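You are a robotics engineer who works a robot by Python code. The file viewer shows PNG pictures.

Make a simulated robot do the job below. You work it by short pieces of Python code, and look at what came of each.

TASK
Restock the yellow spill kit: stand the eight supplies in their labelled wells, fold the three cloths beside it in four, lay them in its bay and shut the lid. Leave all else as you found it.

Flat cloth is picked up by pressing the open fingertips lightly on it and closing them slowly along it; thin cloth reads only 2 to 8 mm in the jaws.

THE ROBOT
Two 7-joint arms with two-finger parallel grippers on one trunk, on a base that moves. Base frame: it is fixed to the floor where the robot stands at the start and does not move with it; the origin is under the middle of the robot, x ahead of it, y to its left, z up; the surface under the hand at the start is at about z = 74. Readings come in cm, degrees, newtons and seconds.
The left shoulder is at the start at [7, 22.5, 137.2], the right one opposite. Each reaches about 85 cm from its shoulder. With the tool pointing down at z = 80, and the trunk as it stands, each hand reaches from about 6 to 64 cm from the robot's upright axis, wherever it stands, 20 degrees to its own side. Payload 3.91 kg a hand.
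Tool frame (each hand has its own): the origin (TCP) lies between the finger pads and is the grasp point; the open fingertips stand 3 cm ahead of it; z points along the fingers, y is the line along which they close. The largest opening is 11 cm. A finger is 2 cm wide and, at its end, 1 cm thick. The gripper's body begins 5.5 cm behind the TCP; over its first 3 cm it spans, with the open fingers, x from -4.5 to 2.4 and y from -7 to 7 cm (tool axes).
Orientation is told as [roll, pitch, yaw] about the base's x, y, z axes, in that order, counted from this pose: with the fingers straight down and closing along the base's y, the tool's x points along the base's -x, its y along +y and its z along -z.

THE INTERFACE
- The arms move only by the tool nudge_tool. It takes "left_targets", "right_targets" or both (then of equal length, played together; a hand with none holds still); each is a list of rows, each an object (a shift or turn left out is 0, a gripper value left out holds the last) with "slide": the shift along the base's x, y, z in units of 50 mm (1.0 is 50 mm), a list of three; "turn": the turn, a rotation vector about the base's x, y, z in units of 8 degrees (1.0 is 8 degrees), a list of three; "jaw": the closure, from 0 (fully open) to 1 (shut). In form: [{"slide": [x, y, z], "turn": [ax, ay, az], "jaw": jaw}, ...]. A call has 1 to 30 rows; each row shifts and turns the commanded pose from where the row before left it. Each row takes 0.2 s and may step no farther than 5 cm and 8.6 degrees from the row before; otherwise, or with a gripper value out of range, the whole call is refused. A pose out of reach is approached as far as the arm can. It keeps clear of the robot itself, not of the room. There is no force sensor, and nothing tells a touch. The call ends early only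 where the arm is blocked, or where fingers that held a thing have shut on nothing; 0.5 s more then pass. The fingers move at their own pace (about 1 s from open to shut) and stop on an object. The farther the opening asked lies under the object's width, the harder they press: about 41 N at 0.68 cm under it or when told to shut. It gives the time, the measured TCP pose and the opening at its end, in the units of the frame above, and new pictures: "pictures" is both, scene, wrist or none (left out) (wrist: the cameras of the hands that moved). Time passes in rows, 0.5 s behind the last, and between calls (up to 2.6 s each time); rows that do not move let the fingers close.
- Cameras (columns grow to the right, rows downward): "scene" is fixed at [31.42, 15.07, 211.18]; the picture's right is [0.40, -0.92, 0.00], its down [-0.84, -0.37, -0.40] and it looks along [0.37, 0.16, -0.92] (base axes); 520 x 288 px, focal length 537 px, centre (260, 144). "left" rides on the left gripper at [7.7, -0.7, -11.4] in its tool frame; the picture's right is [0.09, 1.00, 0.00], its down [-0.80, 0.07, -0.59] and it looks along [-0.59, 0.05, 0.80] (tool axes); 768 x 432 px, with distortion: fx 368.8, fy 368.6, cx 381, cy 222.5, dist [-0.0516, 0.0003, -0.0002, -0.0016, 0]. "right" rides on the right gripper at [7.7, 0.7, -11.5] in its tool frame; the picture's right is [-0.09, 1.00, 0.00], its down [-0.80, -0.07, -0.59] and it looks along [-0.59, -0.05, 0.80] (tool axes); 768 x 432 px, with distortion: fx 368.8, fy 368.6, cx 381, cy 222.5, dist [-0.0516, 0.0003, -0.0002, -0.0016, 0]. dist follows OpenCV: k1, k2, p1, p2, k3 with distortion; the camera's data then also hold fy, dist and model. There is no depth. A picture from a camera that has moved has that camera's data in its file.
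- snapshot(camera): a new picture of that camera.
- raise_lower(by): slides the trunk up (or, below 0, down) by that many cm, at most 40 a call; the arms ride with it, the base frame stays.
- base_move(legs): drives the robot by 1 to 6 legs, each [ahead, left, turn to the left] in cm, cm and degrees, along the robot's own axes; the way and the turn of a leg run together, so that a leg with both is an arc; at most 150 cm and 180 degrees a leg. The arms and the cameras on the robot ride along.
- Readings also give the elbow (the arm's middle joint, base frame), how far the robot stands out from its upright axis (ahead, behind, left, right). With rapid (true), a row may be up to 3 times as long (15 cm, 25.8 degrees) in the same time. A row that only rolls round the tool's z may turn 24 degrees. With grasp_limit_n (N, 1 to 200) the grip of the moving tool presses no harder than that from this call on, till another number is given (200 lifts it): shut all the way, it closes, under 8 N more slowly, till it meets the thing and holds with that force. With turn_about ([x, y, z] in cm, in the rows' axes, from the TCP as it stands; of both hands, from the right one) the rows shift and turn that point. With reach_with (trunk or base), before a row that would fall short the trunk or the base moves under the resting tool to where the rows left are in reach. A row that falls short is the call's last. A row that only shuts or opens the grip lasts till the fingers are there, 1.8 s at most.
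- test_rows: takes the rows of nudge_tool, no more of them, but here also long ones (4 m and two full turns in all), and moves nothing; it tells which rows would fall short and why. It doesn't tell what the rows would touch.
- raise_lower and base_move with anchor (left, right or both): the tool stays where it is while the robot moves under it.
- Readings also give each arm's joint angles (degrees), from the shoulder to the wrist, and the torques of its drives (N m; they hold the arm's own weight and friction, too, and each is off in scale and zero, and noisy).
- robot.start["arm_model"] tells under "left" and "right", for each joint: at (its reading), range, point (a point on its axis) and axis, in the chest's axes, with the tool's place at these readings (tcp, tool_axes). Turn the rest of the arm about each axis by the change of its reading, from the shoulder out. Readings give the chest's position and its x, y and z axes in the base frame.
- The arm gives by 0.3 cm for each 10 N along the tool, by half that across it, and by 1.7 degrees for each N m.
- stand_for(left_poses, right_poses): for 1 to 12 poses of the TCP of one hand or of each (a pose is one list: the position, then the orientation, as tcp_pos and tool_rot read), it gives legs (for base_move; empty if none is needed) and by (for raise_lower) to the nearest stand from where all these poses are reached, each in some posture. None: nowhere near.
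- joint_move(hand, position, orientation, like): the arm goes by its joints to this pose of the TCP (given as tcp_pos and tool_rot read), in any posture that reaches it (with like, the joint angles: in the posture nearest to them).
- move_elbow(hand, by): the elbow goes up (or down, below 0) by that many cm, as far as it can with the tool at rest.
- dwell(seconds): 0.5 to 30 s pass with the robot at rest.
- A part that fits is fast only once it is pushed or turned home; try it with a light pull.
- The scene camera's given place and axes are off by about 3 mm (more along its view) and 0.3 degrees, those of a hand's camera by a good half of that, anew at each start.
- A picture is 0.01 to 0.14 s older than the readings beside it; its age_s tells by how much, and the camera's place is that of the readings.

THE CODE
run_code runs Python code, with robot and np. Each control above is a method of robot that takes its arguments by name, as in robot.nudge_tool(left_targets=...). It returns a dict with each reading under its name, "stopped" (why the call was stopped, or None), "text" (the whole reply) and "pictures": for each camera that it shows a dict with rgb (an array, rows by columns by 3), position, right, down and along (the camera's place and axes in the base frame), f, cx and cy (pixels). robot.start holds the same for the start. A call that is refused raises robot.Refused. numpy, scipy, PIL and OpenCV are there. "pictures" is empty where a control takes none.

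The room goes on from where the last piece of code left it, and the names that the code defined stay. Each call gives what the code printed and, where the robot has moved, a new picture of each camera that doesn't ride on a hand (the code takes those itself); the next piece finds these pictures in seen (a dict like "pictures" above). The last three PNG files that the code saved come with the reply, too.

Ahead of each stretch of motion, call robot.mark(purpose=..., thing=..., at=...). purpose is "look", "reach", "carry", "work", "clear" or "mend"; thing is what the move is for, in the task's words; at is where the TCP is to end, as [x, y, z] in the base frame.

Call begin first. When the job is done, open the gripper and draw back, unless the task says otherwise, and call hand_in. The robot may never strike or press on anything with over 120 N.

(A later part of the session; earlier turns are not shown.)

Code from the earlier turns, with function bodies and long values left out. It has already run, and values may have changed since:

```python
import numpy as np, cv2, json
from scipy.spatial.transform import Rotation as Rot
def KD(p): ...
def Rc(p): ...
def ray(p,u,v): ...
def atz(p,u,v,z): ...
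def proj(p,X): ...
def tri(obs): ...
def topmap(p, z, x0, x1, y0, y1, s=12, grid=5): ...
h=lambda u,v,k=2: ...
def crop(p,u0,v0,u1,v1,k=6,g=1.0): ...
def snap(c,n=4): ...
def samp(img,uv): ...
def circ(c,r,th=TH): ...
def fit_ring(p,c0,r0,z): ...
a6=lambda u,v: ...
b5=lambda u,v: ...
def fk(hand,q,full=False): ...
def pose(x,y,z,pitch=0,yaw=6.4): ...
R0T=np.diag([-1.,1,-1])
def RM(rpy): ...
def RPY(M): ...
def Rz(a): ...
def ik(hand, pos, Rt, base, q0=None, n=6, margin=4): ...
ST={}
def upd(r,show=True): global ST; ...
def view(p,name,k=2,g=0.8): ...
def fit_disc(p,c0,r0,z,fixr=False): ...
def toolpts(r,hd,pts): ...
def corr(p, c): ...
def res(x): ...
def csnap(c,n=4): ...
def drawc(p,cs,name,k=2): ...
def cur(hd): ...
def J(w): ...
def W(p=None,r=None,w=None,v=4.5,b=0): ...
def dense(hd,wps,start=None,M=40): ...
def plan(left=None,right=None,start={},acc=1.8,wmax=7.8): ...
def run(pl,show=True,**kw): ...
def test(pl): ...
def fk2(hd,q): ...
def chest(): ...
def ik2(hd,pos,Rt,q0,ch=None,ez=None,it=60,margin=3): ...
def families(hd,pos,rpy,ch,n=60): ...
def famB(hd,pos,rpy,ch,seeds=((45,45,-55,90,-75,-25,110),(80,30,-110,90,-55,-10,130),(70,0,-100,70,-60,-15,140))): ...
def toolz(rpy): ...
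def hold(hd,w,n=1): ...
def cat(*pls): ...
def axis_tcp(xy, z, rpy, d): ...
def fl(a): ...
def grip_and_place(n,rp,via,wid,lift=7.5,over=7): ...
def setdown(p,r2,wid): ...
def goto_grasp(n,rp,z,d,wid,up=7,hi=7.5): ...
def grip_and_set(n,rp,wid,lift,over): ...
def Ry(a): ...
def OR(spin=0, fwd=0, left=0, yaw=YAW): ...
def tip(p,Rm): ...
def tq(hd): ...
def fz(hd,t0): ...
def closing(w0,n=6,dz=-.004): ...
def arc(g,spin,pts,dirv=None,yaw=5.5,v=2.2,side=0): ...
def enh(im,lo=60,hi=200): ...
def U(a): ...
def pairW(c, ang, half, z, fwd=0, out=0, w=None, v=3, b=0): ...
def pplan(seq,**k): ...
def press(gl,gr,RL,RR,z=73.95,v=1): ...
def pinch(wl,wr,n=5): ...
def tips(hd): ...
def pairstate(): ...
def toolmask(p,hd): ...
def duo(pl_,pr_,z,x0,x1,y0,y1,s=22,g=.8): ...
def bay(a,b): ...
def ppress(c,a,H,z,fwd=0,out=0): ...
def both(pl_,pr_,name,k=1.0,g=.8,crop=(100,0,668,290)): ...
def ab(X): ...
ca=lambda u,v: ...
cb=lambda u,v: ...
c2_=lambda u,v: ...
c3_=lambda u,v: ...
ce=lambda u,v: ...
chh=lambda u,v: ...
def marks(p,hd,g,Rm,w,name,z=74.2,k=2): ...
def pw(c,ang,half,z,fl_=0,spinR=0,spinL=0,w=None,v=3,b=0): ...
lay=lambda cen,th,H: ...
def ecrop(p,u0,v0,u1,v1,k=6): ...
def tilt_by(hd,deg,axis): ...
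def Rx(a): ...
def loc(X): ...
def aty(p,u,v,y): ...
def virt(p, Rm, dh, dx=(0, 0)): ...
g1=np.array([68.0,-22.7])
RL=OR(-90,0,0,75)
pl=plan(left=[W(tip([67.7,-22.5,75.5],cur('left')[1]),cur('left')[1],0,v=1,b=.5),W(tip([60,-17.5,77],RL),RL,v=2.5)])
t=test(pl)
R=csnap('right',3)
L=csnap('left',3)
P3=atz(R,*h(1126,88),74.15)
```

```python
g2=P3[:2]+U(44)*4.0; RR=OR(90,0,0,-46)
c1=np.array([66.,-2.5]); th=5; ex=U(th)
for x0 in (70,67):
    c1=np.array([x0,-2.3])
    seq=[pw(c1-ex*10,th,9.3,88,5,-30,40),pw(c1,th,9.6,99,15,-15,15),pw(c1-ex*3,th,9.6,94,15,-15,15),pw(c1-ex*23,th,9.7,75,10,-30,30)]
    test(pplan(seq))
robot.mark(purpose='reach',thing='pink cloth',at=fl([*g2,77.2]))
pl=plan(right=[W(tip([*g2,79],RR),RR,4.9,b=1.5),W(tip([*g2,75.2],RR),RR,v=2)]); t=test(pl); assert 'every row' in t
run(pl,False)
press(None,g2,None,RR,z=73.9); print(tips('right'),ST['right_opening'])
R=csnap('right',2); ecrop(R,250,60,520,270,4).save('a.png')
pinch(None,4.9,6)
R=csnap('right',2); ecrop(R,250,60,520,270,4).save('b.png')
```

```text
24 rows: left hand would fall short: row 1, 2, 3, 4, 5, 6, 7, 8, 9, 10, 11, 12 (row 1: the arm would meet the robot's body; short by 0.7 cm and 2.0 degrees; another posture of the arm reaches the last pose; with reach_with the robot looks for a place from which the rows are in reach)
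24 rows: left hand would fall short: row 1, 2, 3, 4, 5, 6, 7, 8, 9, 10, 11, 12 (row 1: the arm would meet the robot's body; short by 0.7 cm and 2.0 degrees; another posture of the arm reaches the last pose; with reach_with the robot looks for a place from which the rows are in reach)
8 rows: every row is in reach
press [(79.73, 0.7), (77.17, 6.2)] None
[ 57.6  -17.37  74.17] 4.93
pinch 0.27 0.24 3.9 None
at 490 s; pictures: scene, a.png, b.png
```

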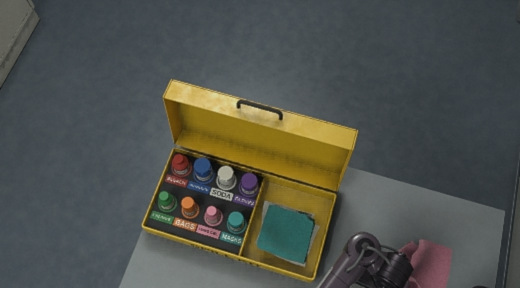

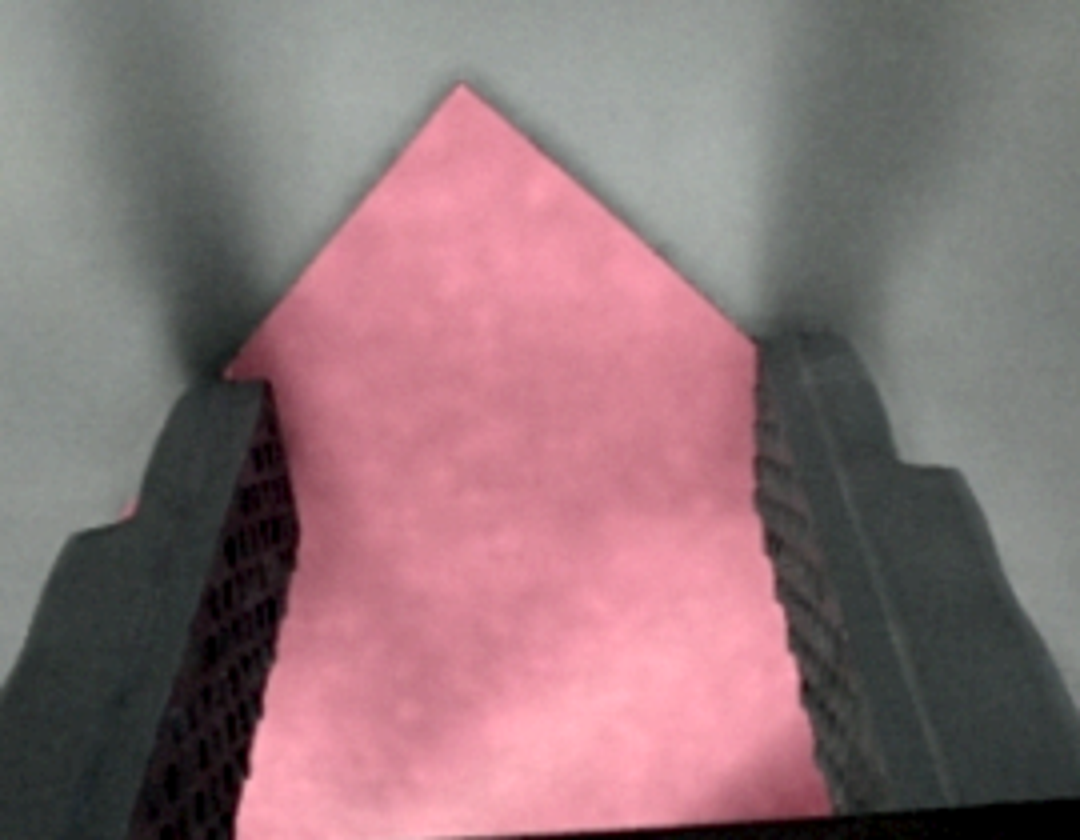

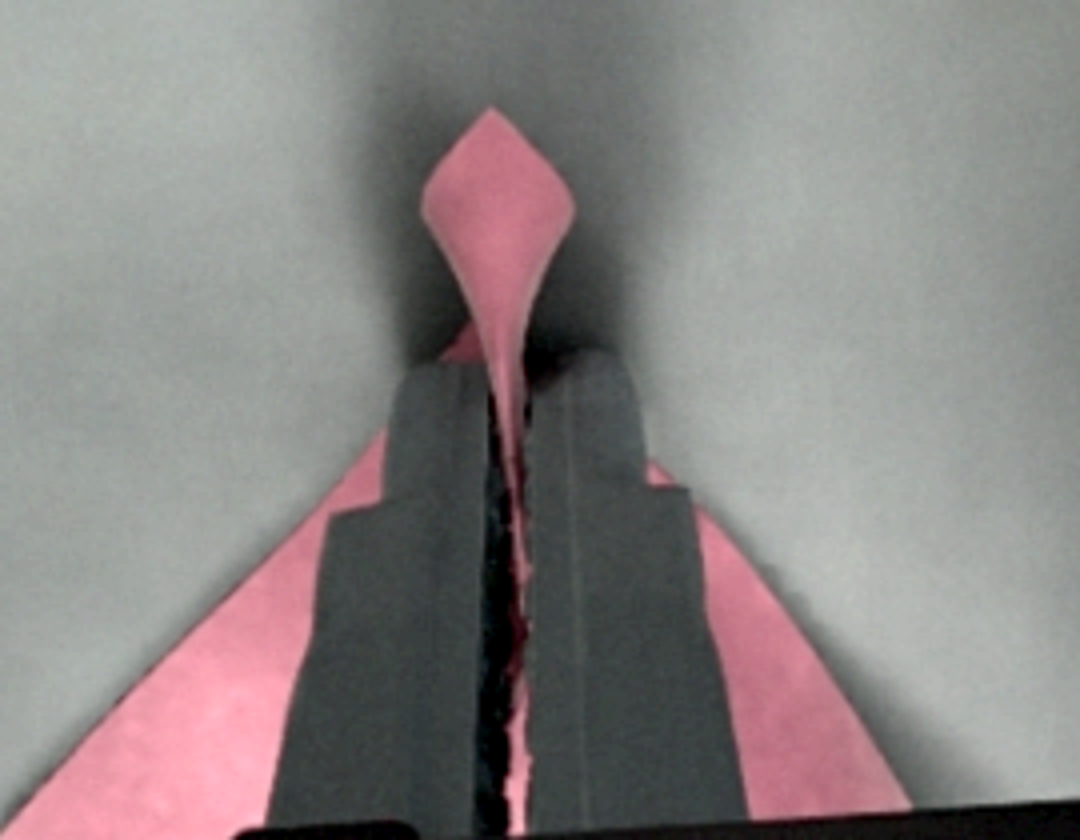

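```python
print({k:np.round(v,1) for k,v in ST.items() if 'elbow' in k or 'joint a' in k}); print(pairstate())
c,a,Hc=pairstate()
for nm,seq in dict(
 A=[pw(c+[0,3],0,8.0,82,0,-44,70,b=2),pw([64,-3],3,8.1,92,8,-35,45,b=3),pw([68,-2.3],5,8.2,99,15,-25,25)],
 B=[pw(c+[-2,5],0,8.0,82,0,-44,70,b=2),pw([57,-2],3,8.1,92,8,-35,45,b=3),pw([68,-1],5,8.2,99,15,-25,25)],
 C=[pw(c+[0,6],0,8.0,79,0,-44,80,b=2),pw([60,-1],3,8.1,92,8,-35,45,b=3),pw([68,-1],5,8.2,99,15,-25,25)]).items():
    print(nm,end=' '); test(pplan(seq))
```

```text
{'left_joint angles': array([ 25.2,  -9.2, -19.8,  63. , -84.3, -89.5, 100.9]), 'left_elbow': array([ 34.5,  13.4, 101.1]), 'right_joint angles': array([  70.1,   36.2, -109. ,   93.4,  -59.2,  -18.2,  106.7]), 'right_elbow': array([ 49.2, -41.2, 117.8])}
(array([59.17, -9.6 ]), np.float64(-11.30412875624998), np.float64(7.8220992725209655))
A 12 rows: left hand would fall short: row 1, 2, 3, 4, 5, 6, 7, 8, 9, 10, 11, 12 (row 1: the arm would meet the robot's body; short by 0.7 cm and 2.0 degrees; another posture of the arm reaches the last pose; with reach_with the robot looks for a place from which the rows are in reach)
B 13 rows: left hand would fall short: row 1, 2, 3, 4, 5, 6, 7, 8, 9 (row 1: the arm would meet the robot's body; short by 0.9 cm and 2.0 degrees; another posture of the arm reaches the last pose; with reach_with the robot looks for a place from which the rows are in reach)
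C 12 rows: left hand would fall short: row 1, 2, 3, 4, 5, 6 (row 1: the arm would meet the robot's body; short by 1.1 cm and 2.0 degrees; another posture of the arm reaches the last pose; with reach_with the robot looks for a place from which the rows are in reach)
right hand would fall short: row 6, 7, 11 (row 6: the arm would meet the other arm; short by 1.7 cm and 2.0 degrees; another posture of the arm reaches the last pose; with reach_with the robot looks for a place from which the rows are in reach)
at 490 s; pictures: scene
```

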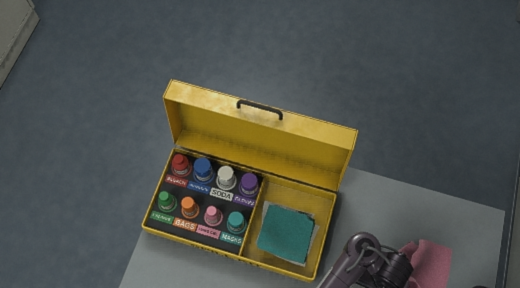

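```python
robot.mark(purpose='carry',thing='pink cloth',at=[60.7,-1.9,79.7])
r=upd(robot.move_elbow(hand='left',by=20),False); print(r['text'][:300]); print({k:np.round(v,1) for k,v in ST.items() if 'elbow' in k or 'joint a' in k},tips('left'),ST['left_opening'])
seq=[pw(c+[0,3],0,8.0,82,0,-40,60,b=2),pw([64,-3],3,8.1,92,8,-30,35,b=3),pw([68,-2.3],5,8.2,99,15,-20,20)]
test(pplan(seq))
```

```text
time: 490.6
left_tcp_pos: [60.72, -1.93, 79.72]
left_tool_rot: [0.1, 0.4, 0.4]
left_opening: 0.27
left_joint angles: [25.2, -9.2, -19.8, 63.0, -84.3, -89.5, 100.9]
left_joint torques: [12.34, -5.37, -0.46, 6.08, -0.04, 0.01, -0.02]
left_elbow: [34.5, 13.4, 101.1]
left hand out of reach, approached a
{'left_joint angles': array([ 25.2,  -9.2, -19.8,  63. , -84.3, -89.5, 100.9]), 'left_elbow': array([ 34.5,  13.4, 101.1]), 'right_joint angles': array([  70.1,   36.2, -109. ,   93.4,  -59.2,  -18.2,  106.7]), 'right_elbow': array([ 49.2, -41.2, 117.8])} [60.7  -1.92 76.72] 0.27
13 rows: left hand would fall short: row 1, 2, 3, 4, 5, 6, 7, 8, 9, 10, 11, 12, 13 (row 1: the arm would meet the robot's body; short by 0.4 cm and 2.0 degrees; another posture of the arm reaches the last pose; with reach_with the robot looks for a place from which the rows are in reach)
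at 491 s; pictures: scene
```

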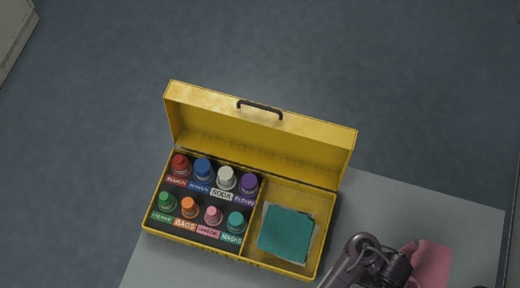

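```python
def ikfree(hd,pos,Rt,q,ch,it=40):
    c_,B=ch; p=B.T@(np.array(pos)-c_);Rr=B.T@Rt; q=q.copy()
    for k in range(it):
        a,b,pts,ax=fk2(hd,q); e=np.r_[p-a,20*Rot.from_matrix(Rr@b.T).as_rotvec()]; Jm=np.r_[np.cross(ax,a-pts).T,20*ax.T]
        if np.linalg.norm(e)<.005: break
        dq=np.degrees(Jm.T@np.linalg.solve(Jm@Jm.T+.3*np.eye(6),e)); q+=dq*min(1,8/max(1e-9,np.abs(dq).max()))
    return q,pts@B.T+c_,Jm
def swing(hd,pos,Rt,ch,n=60):
    q,pts,Jm=ikfree(hd,pos,Rt,np.array(ST[hd+'_joint angles'],float),ch,80); out=[]; prev=None
    for i in range(n):
        nv=np.linalg.svd(Jm)[2][-1]
        if prev is None: nv*=-np.sign(nv[2])
        else: nv*=np.sign(nv@prev)
        prev=nv; out.append(np.r_[q,pts[3]]); q,pts,Jm=ikfree(hd,pos,Rt,q+nv*4,ch)
        if q[2]<-115: break
    return np.array(out)
p0,R0=cur('left'); tp=tips('left'); c_,B=chest()
np.set_printoptions(suppress=True,linewidth=150)
for nm,Rm,dz in(('now',R0,0),('fwd15',Ry(-15)@R0,0),('fwd25',Ry(-25)@R0,0),('trunk+6',R0,6),('out20',Rx(-20)@R0,0)):
    o=swing('left',tip(tp,Rm),Rm,(c_+[0,0,dz],B)); print(nm,'min j5',o[:,4].min().round(1)); print(o[::8].round(0))
```

```text
now min j5 -89.5
[[ 26.  -9. -20.  62. -84. -88. 100.  35.  13. 101.]
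 [ 34.  -2. -36.  60. -89. -72. 116.  38.  17. 103.]
 [ 44.   4. -57.  61. -86. -52. 126.  41.  20. 106.]
 [ 55.   7. -77.  64. -80. -34. 135.  44.  21. 110.]
 [ 67.   7. -98.  67. -72. -17. 144.  47.  21. 115.]]
fwd15 min j5 -69.8
[[  24.    9.  -45.   83.  -61.  -74.  100.   33.   22.  100.]
 [  36.   13.  -60.   81.  -69.  -63.  120.   37.   24.  104.]
 [  50.   15.  -79.   82.  -68.  -49.  136.   42.   25.  108.]
 [  65.   14. -100.   83.  -63.  -35.  148.   46.   25.  114.]]
fwd25 min j5 -54.7
[[  29.   20.  -64.   92.  -40.  -69.   99.   34.   27.  102.]
 [  42.   21.  -77.   90.  -51.  -62.  121.   38.   28.  106.]
 [  57.   19.  -95.   90.  -55.  -52.  140.   43.   27.  111.]
 [  72.   13. -114.   90.  -52.  -41.  157.   47.   25.  117.]]
trunk+6 min j5 -70.9
[[ 29.  -1. -38.  57. -63. -71.  91.  36.  17. 108.]
 [ 39.   2. -55.  53. -70. -55. 108.  39.  19. 110.]
 [ 49.   4. -75.  53. -70. -38. 122.  43.  20. 114.]
 [ 59.   3. -96.  56. -66. -20. 134.  46.  19. 118.]]
out20 min j5 -83.7
[[ 21.  -3. -13.  68. -84. -68.  91.  33.  17. 100.]
 [ 29.   8. -32.  69. -81. -50. 103.  35.  22. 102.]
 [ 38.  17. -53.  72. -74. -33. 113.  38.  26. 105.]
 [ 51.  21. -74.  75. -66. -18. 123.  41.  28. 109.]
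 [ 64.  22. -95.  77. -55.  -6. 134.  44.  29. 114.]]
at 491 s; pictures: none, as the robot has not moved
```

```python
tr_=tips('right'); RRc=cur('right')[1]
for lean,ou in((18,0),(18,12),(10,15)):
    R1=Rx(-ou)@Ry(-lean)@R0
    s0=[W(tip(tp+[0,0,.3],R1),R1,0,v=1.5,b=0),W(tip(tr_+[0,0,1.2],RRc),RRc,0,v=1,b=0)]
    seq=[s0,pw(c+[1,3],-3,8.0,83,20,-40,60,b=2),pw([64,-3],3,8.1,92,20,-30,35,b=3),pw([68,-2.3],5,8.2,99,20,-20,20)]
    print(lean,ou,end=' '); test(pplan(seq))
```

```text
18 0 15 rows: left hand would fall short: row 10 (row 10: the arm would meet the robot's body; short by 1.8 cm and 4.0 degrees; another posture of the arm reaches the last pose; with reach_with the robot looks for a place from which the rows are in reach)
18 12 16 rows: left hand would fall short: row 11 (row 11: the arm would meet the robot's body; short by 1.7 cm and 3.0 degrees; another posture of the arm reaches the last pose; with reach_with the robot looks for a place from which the rows are in reach)
10 15 16 rows: left hand would fall short: row 11 (row 11: the arm would meet the robot's body; short by 1.5 cm and 3.0 degrees; another posture of the arm reaches the last pose; with reach_with the robot looks for a place from which the rows are in reach)
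at 491 s; pictures: scene
```

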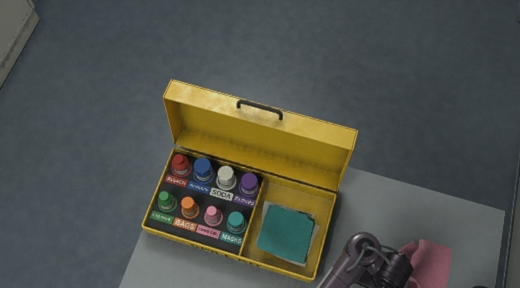

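```python
R1=Rx(-6)@Ry(-18)@R0
s0=[W(tip(tp+[0,0,.3],R1),R1,0,v=1.5,b=1),W(tip(tr_+[0,0,1.2],RRc),RRc,0,v=1,b=1)]
robot.mark(purpose='work',thing='pink cloth',at=[67,6,102.0])
pl=pplan([s0,pw(c+[1,4],-2,8.0,83,20,-40,60)]); t=test(pl); assert 'every row' in t
run(pl,False)
print({k:np.round(v,1) for k,v in ST.items() if 'left_elbow' in k or 'left_joint a' in k})
if ST['left_elbow'][2]<115:
    r=upd(robot.move_elbow(hand='left',by=float(119-ST['left_elbow'][2])),False)
print({k:np.round(v,1) for k,v in ST.items() if 'elbow' in k or 'joint a' in k},ST['left_opening'],ST['right_opening'])
seq=[pw([64,-3],3,8.1,92,18,-30,35,b=3),pw([68,-2.3],5,8.2,99,18,-20,20)]; test(pplan(seq))
```

```text
9 rows: every row is in reach
{'left_joint angles': array([ 16.6,   9.2, -31. ,  98. , -81.5, -81.8,  76.2]), 'left_elbow': array([29.5, 22.1, 98.9])}
{'left_joint angles': array([ 16.5,   9.2, -30.9,  98. , -81.5, -81.8,  76.2]), 'left_elbow': array([29.5, 22.2, 98.9]), 'right_joint angles': array([  77.7,   35.2, -108.6,  110.5,  -65.6,  -37.7,  119.3]), 'right_elbow': array([ 50.4, -40.6, 120.9])} 0.27 0.24
8 rows: every row is in reach
at 494 s; pictures: scene
```

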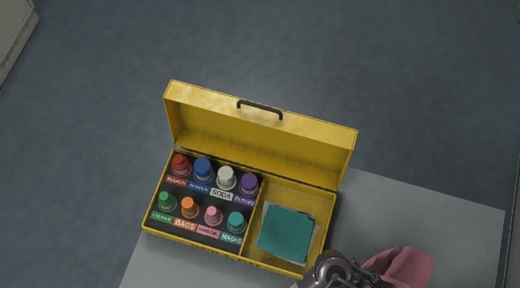

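```python
ch=chest()
for nm,w_ in dict(now30=pw(c+[1,4],-2,8.0,83,32,-40,60),now=pw(c+[1,4],-2,8.0,83,20,-40,60),h20=pw([68,-2.3],5,8.2,99,20,-20,20),h35=pw([68,-2.3],5,8.2,99,35,-20,20),mid=pw([66,-3],3,8.1,88,28,-30,35),end=pw([46,-4.3],5,8.2,75,20,-30,30)).items():
    o=swing('left',w_[0]['p'],w_[0]['r'],ch); print(nm,'min j5',o[:,4].min().round(1),o[0].round(0),o[-1].round(0))
c1=np.array([68,-2.3])
seq=[pw([64,-3],3,8.1,92,18,-30,35,b=3),pw(c1,5,8.2,99,18,-20,20),pw(c1-ex*3,th,8.2,94,18,-20,20),pw(c1-ex*22,th,8.2,75,15,-35,35)]; test(pplan(seq))
```

```text
now30 min j5 -54.7 [ 29.  32. -63. 109. -42. -70.  71.  32.  33. 104.] [  79.   25. -114.  108.  -52.  -49.  126.   46.   31.  121.]
now min j5 -85.9 [ 17.   9. -31.  98. -81. -81.  76.  30.  22.  99.] [  84.   21. -115.  102.  -58.  -30.  130.   47.   29.  123.]
h20 min j5 -80.7 [  23.  -33.   11.  100.  -81. -124.   -3.   33.    2.  105.] [  58.   20.  -76.   97.   93. -131.  -92.   44.   28.  112.]
h35 min j5 -92.8 [  17.  -20.   -2.  108.  -93. -109.   18.   31.    8.  101.] [  46.   22.  -72.  108.   89. -107.  -87.   40.   29.  108.]
mid min j5 -83.9 [ 28.  16. -36.  99. -83. -76.  63.  34.  26. 102.] [  90.   24. -113.  103.  -59.  -32.  108.   47.   30.  126.]
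end min j5 -58.5 [ 25.  38. -79. 114. -43. -72.  62.  29.  35. 105.] [  60.   27. -113.  112.  -58.  -58.  107.   42.   31.  113.]
19 rows: every row is in reach
at 494 s; pictures: scene
```

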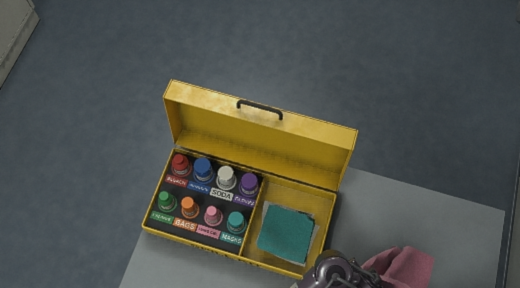

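```python
pl=pplan([pw(c+[2,4.5],-1,8.0,84,32,-38,56,v=2)]); t=test(pl); assert 'every row' in t
run(pl,False); print({k:np.round(v,1) for k,v in ST.items() if 'left_elbow' in k or 'left_joint a' in k})
r=upd(robot.move_elbow(hand='left',by=float(119-ST['left_elbow'][2])),False)
print({k:np.round(v,1) for k,v in ST.items() if 'elbow' in k or 'joint a' in k},ST['left_opening'],ST['right_opening'])
seq=[pw([65,-3],3,8.1,92,25,-30,35,b=3,v=3.5),pw(c1,5,8.2,99,20,-20,20,v=3.5)]; pl=pplan(seq); t=test(pl)
if 'every row' in t and ST['left_elbow'][2]>110:
    run(pl,False); L,R=csnap('left',2),csnap('right',2); view(L,'a.png'); view(R,'b.png'); print(ST['left_opening'],ST['right_opening'])
```

```text
4 rows: every row is in reach
{'left_joint angles': array([ 28.2,  30.5, -58.1, 108.8, -48.4, -71. ,  70. ]), 'left_elbow': array([ 31.9,  32.4, 103.9])}
{'left_joint angles': array([  73. ,   27.8, -105.2,  107.8,  -56.9,  -50.9,  118.5]), 'left_elbow': array([ 44.6,  32.2, 118.5]), 'right_joint angles': array([  78.7,   34.1, -113.1,  114.8,  -61.5,  -52.7,  119.8]), 'right_elbow': array([ 50.7, -40.2, 121.1])} 0.27 0.24
7 rows: every row is in reach
0.27 0.24
at 500 s; pictures: scene, a.png, b.png
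```

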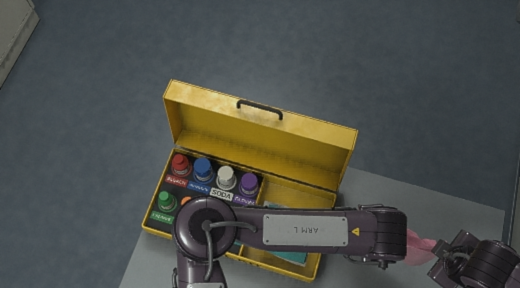

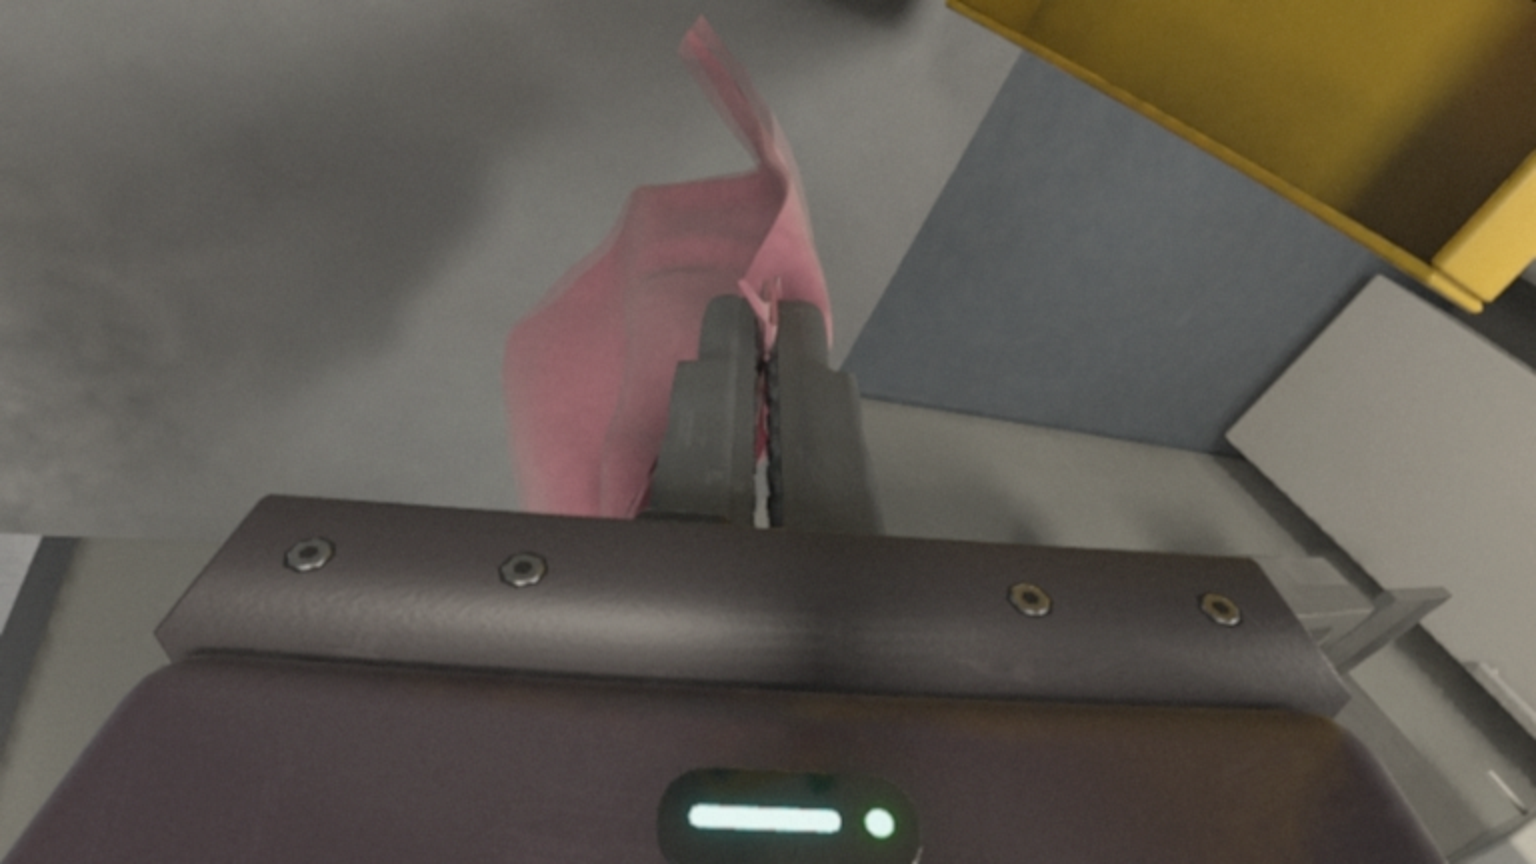

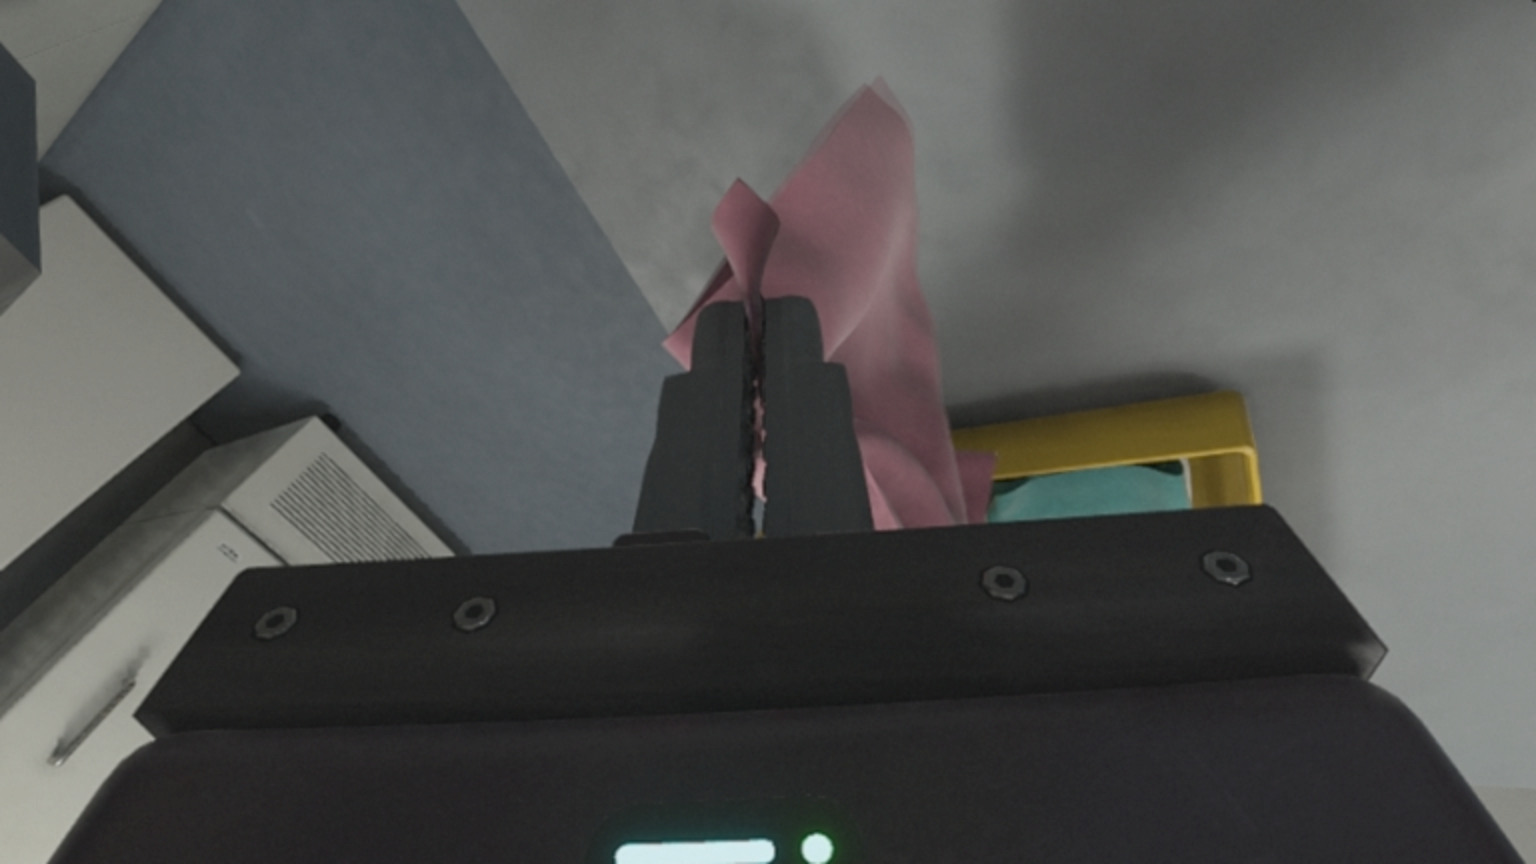

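```python
L,R=csnap('left',3),csnap('right',3); both(L,R,'a.png',k=1.4,crop=(180,0,580,290)); print(tips('left'),tips('right'))
print(tri([(L,350,14),(R,497,227)]),tri([(R,437,42),(L,254,172)]))
```

```text
[67.38  5.89 99.05] [ 68.78 -10.42  99.07]
(array([68.68,  8.88, 82.27]), [array([-3.5, -1.7]), array([-2.6,  0.9])]) (array([69.54, -9.72, 78.22]), [array([14.1, -5.1]), array([11.3,  4.6])])
at 502 s; pictures: a.png
```

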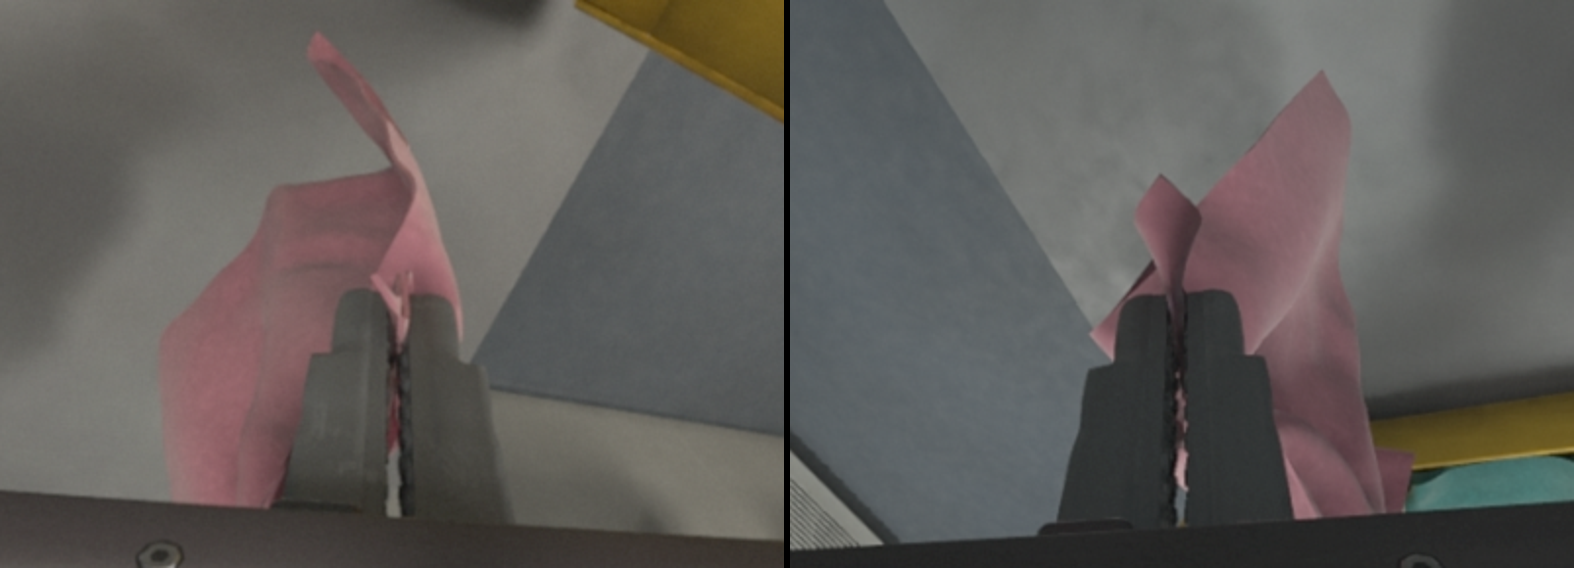

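```python
print([atz(R,334,171,z).round(1) for z in(78,81,85)],{k:np.round(v,1) for k,v in ST.items() if 'joint a' in k})
for f_,s in((8,85),(8,75),(14,75),(14,65)):
    seq=[pw(c1-ex*.5,5,8.3,99,f_,-s,s,v=2)]
    print(f_,s,end=' '); test(pplan(seq+[pw(c1-ex*3,th,8.3,94,f_,-s,s),pw(c1-ex*22,th,8.3,75,10,-55,55)]))
```

```text
[array([87.7,  1.9, 78. ]), array([85.3,  0.1, 81. ]), array([82.1, -2.3, 85. ])] {'left_joint angles': array([ 102.5,   24.7, -104.7,  101.9,  -73.7,  -10.8,   96.1]), 'right_joint angles': array([ 103.8,   30.8, -106.3,  105.7,  -72.6,  -11.1,   94.6])}
8 85 21 rows: every row is in reach
8 75 20 rows: every row is in reach
14 75 20 rows: every row is in reach
14 65 19 rows: every row is in reach
at 502 s; pictures: scene
```

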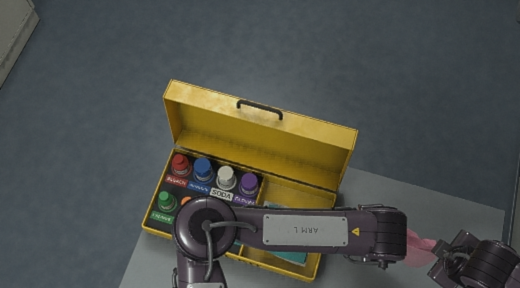

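```python
run(pplan([pw(c1-ex*.5,5,8.3,99,8,-72,72,v=2)]),False)
L,R=csnap('left',2),csnap('right',2); L,R=csnap('left',2),csnap('right',2); view(L,'a.png',1); view(R,'b.png',1); print(ST['left_opening'],ST['right_opening'])
```

```text
0.27 0.24
at 506 s; pictures: scene, a.png, b.png
```

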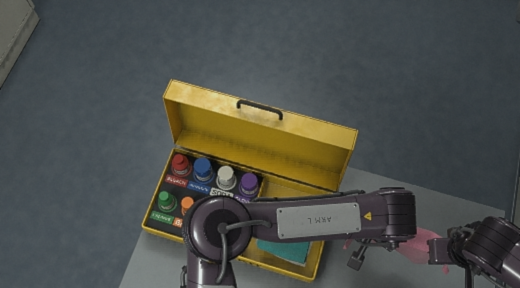

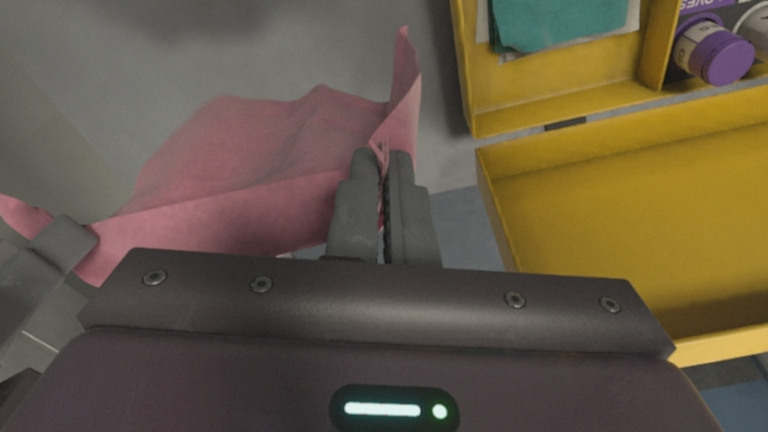

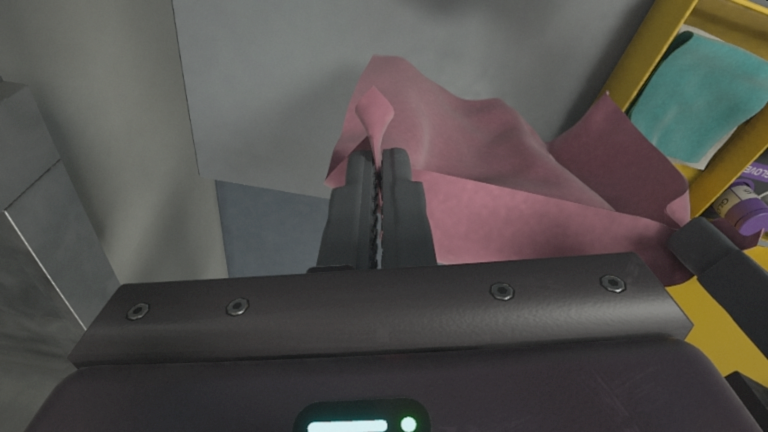

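```python
L,R=csnap('left',3),csnap('right',3); view(L,'a.png'); view(R,'b.png')
print(tri([(L,405,27),(R,607,93)]),tri([(L,222,96),(R,400,57)]),tri([(L,322,85),(R,498,99)]),tri([(L,388,102),(R,548,143)]))
```

```text
(array([65.74,  8.22, 82.54]), [array([-0.2, -1.1]), array([-0.4,  1. ])]) (array([69.71, -8.86, 80.02]), [array([-0.7, -1.8]), array([-0.4,  2. ])]) (array([69.96,  0.59, 80.78]), [array([-0.3, -0.9]), array([-0.3,  0.9])]) (array([71.43,  6.18, 82.86]), [array([-0.2, -0.8]), array([-0.2,  0.7])])
at 506 s; pictures: a.png, b.png
```

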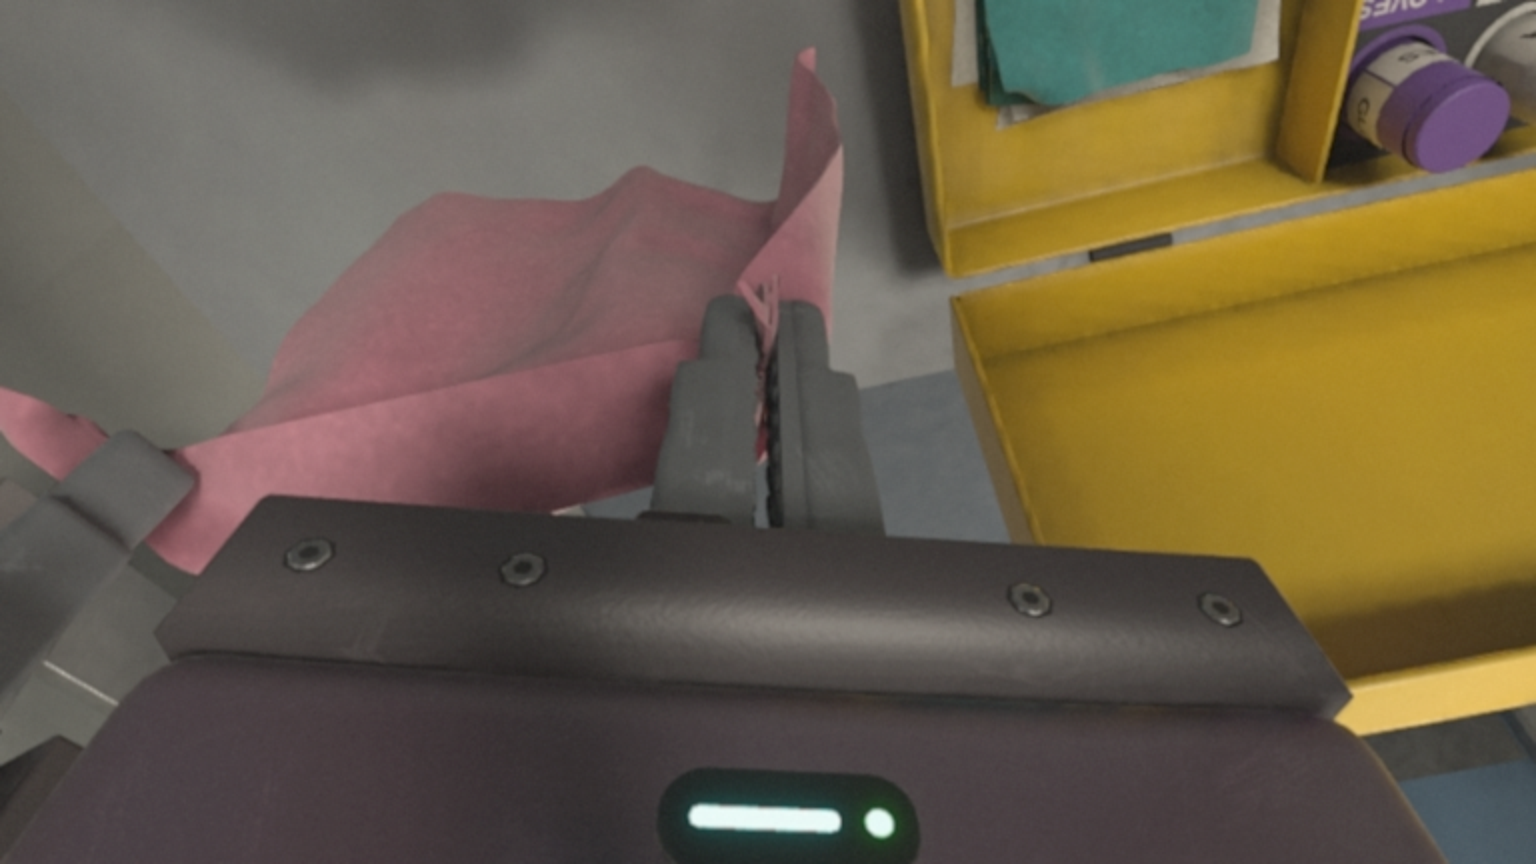

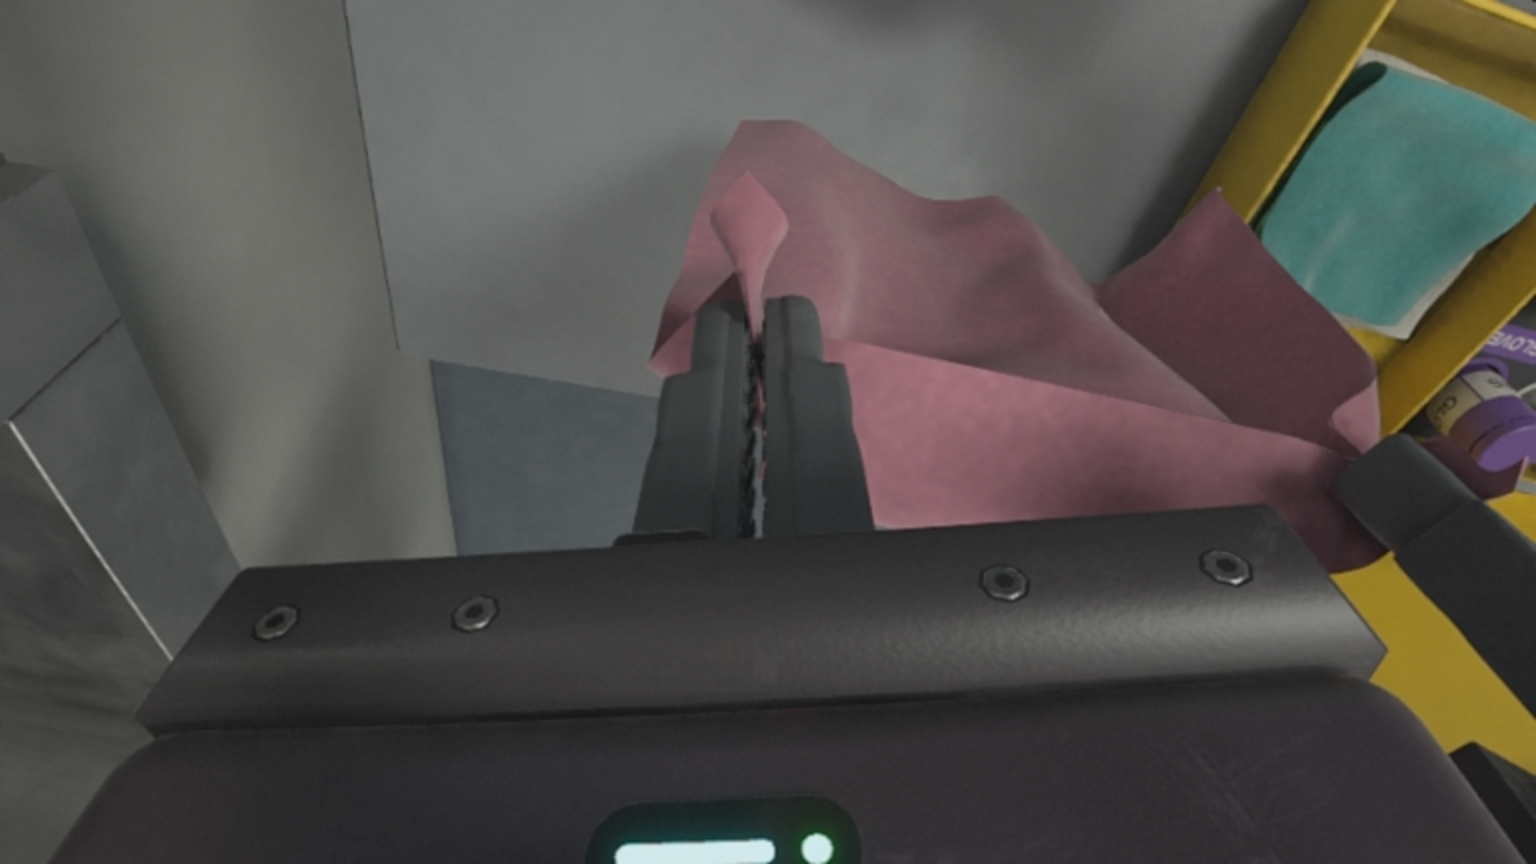

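```python
cc=lambda x: np.array([x,-2.6+(x-68)*np.tan(np.radians(5))])
seq=[pw(cc(70.5),5,8.3,95.8,10,-68,62,v=1.6,b=.8),pw(cc(67.5),5,8.3,92.0,10,-64,58,v=2,b=1),pw(cc(59),5,8.3,87.5,10,-58,52,v=2.5,b=2),pw(cc(46),5,8.3,76.6,8,-48,48,v=2.8,b=1.5),pw(cc(43),5,8.3,75.1,6,-45,45,v=2)]
pl=pplan(seq); t=test(pl); assert 'every row' in t
robot.mark(purpose='work',thing='pink cloth',at=fl([*(cc(43)+[0,8.3]),78.1]))
run(pl,False); L,R=csnap('left',2),csnap('right',2); view(L,'a.png',1); view(R,'b.png',1); print(ST['left_opening'],ST['right_opening'],{k:np.round(v,1) for k,v in ST.items() if 'joint a' in k})
```

```text
18 rows: every row is in reach
0.27 0.24 {'left_joint angles': array([  75.2,   17.9, -125.6,  112.6,  -57.1,  -33.8,  135.6]), 'right_joint angles': array([  76.2,   25.2, -128.2,  116.3,  -53.3,  -36. ,  131. ])}
at 510 s; pictures: scene, a.png, b.png
```

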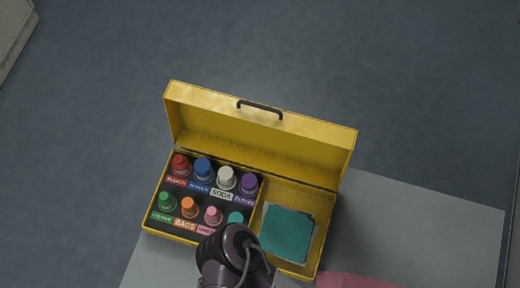

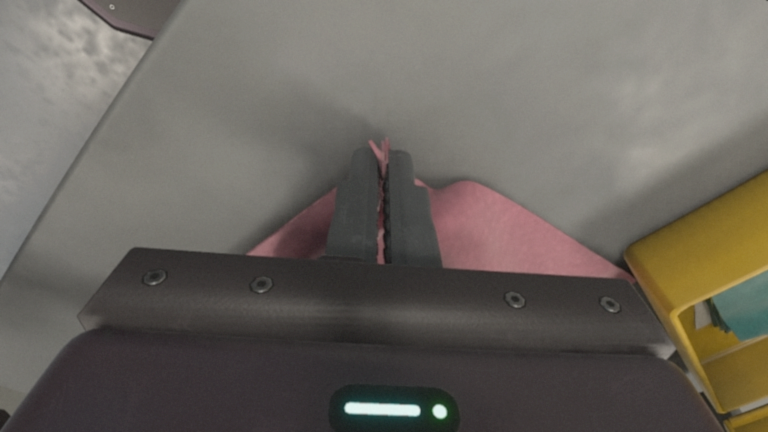

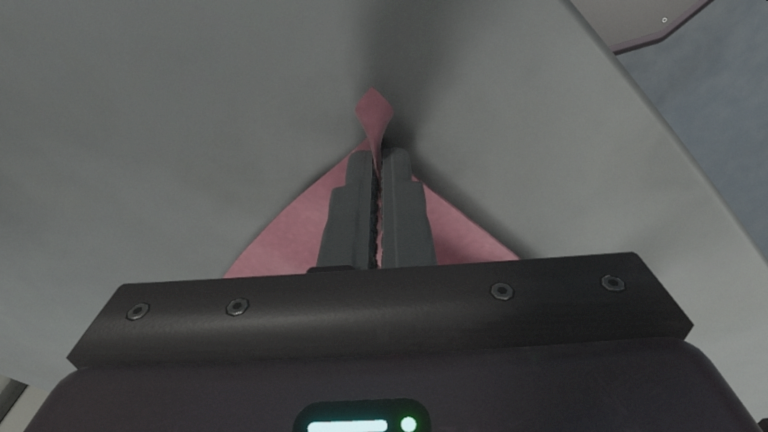

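```python
robot.mark(purpose='clear',thing='pink cloth',at=[51,7,89.0])
run(pplan([pw(cc(42.4),5,8.5,74.2,0,-45,45,v=1)]),False)
run({'left_targets':[{'jaw':J(2.3)},{'jaw':J(4.6)}],'right_targets':[{'jaw':J(2.3)},{'jaw':J(4.6)}]},False)
seq=[pw(cc(42),5,8.9,78,0,-42,42,v=2,b=1.5),pw(cc(52),5,10.8,86,0,0,0,w=4.8,v=4)]
pl=pplan(seq); t=test(pl); assert 'every row' in t
run(pl,False); L,R=csnap('left',3),csnap('right',3); view(L,'b.png',1);view(R,'c.png',1); duo(L,R,74.15,35,70,-22,14,s=21).save('a.png')
```

```text
9 rows: every row is in reach
at 517 s; pictures: scene, b.png, c.png, a.png
```

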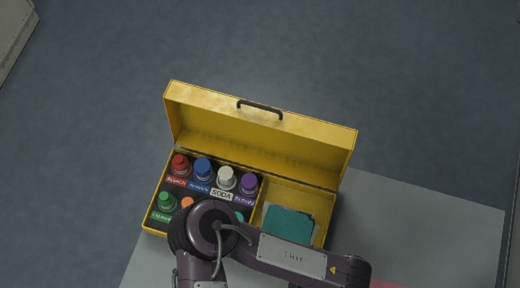

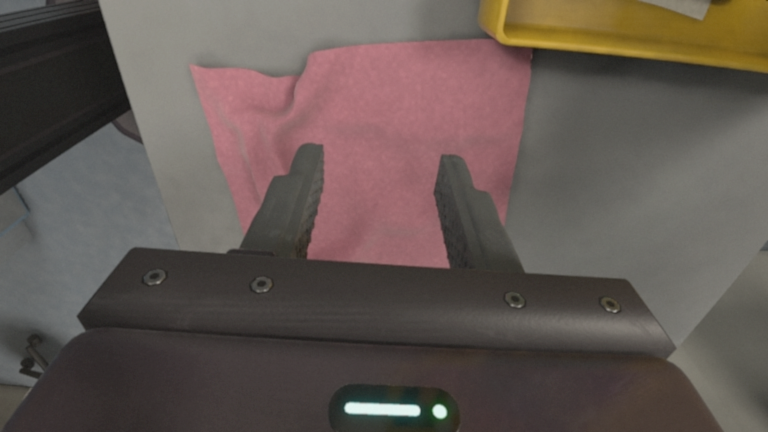

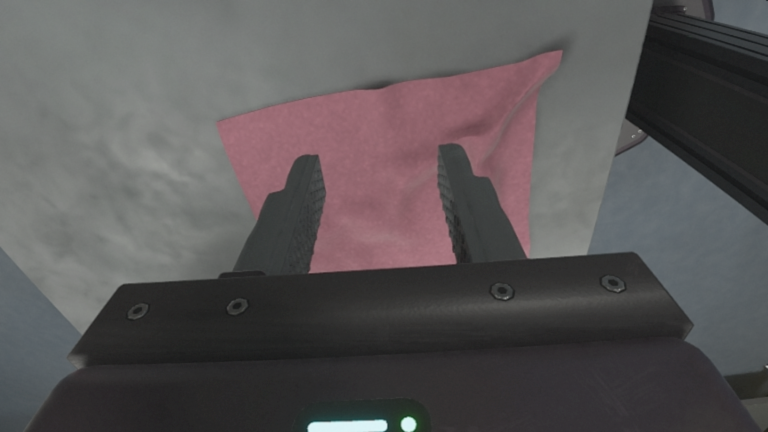

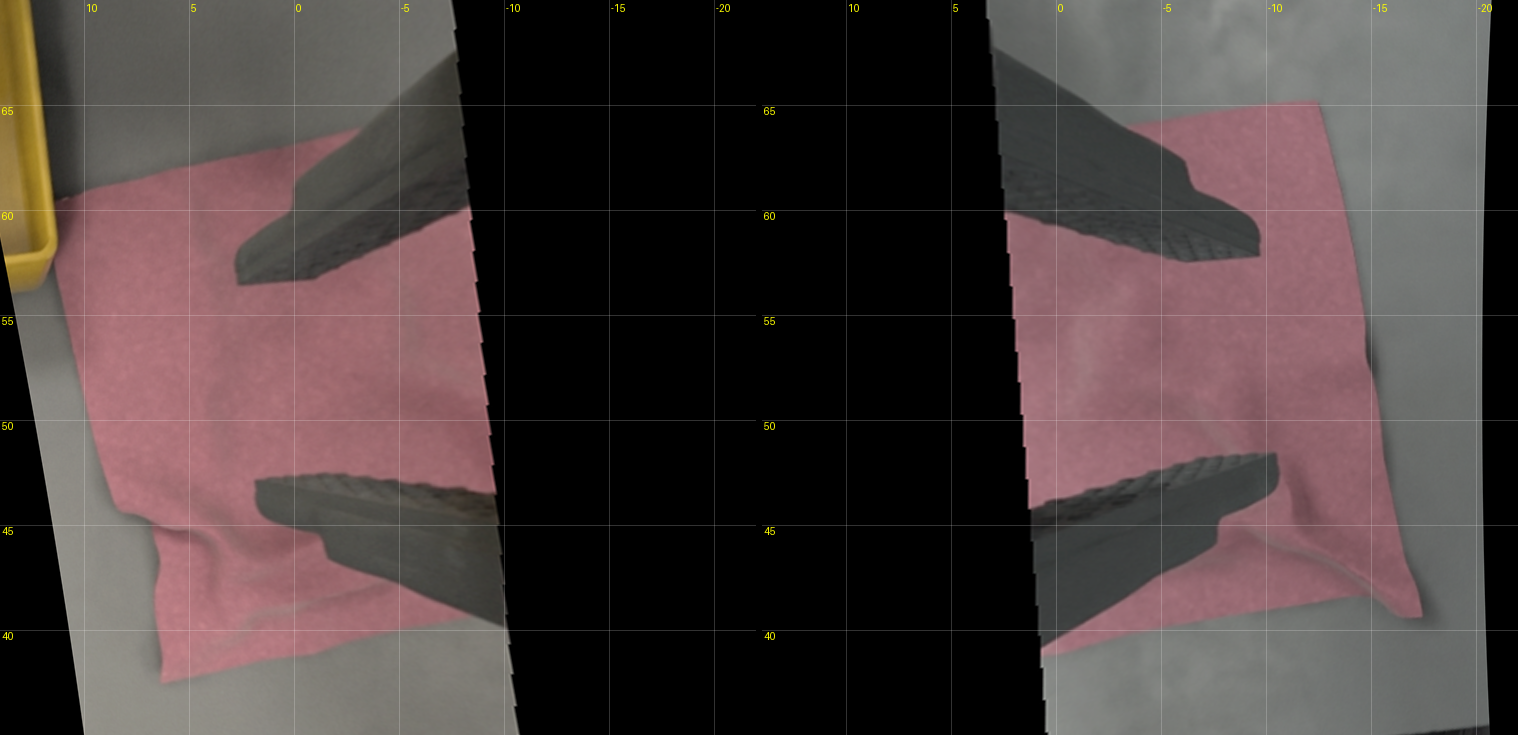

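```python
gs=np.array([45.3,5.7]); RL=OR(-90,0,0,5)
robot.mark(purpose='work',thing='pink cloth',at=fl([*gs,77.2]))
run(plan(left=[W(tip([*gs,78],RL),RL,3.6,b=1),W(tip([*gs,75.2],RL),RL,v=2)]),False)
press(gs,None,RL,None,z=74.0); L=csnap('left',2); ecrop(L,200,60,560,270,4).save('a.png')
run({'left_targets':[{'jaw':J(4.4),'slide':[-.06,.03,0]},{'jaw':J(5.2),'slide':[-.06,.03,0]},{'jaw':J(6.0),'slide':[-.06,.03,0]}]},False)
run(plan(left=[W(tip([44.6,6.2,76],RL),RL,v=1.5,b=.5),W(tip([48.3,7,83],RL),RL,4.8,v=3)]),False)
L,R=csnap('left',3),csnap('right',3); view(L,'b.png',1); duo(L,R,74.15,33,70,-22,14,s=21).save('c.png')
```

```text
press [(77.16, 3.3), (89.06, 0.0)] None
at 522 s; pictures: scene, a.png, b.png, c.png
```

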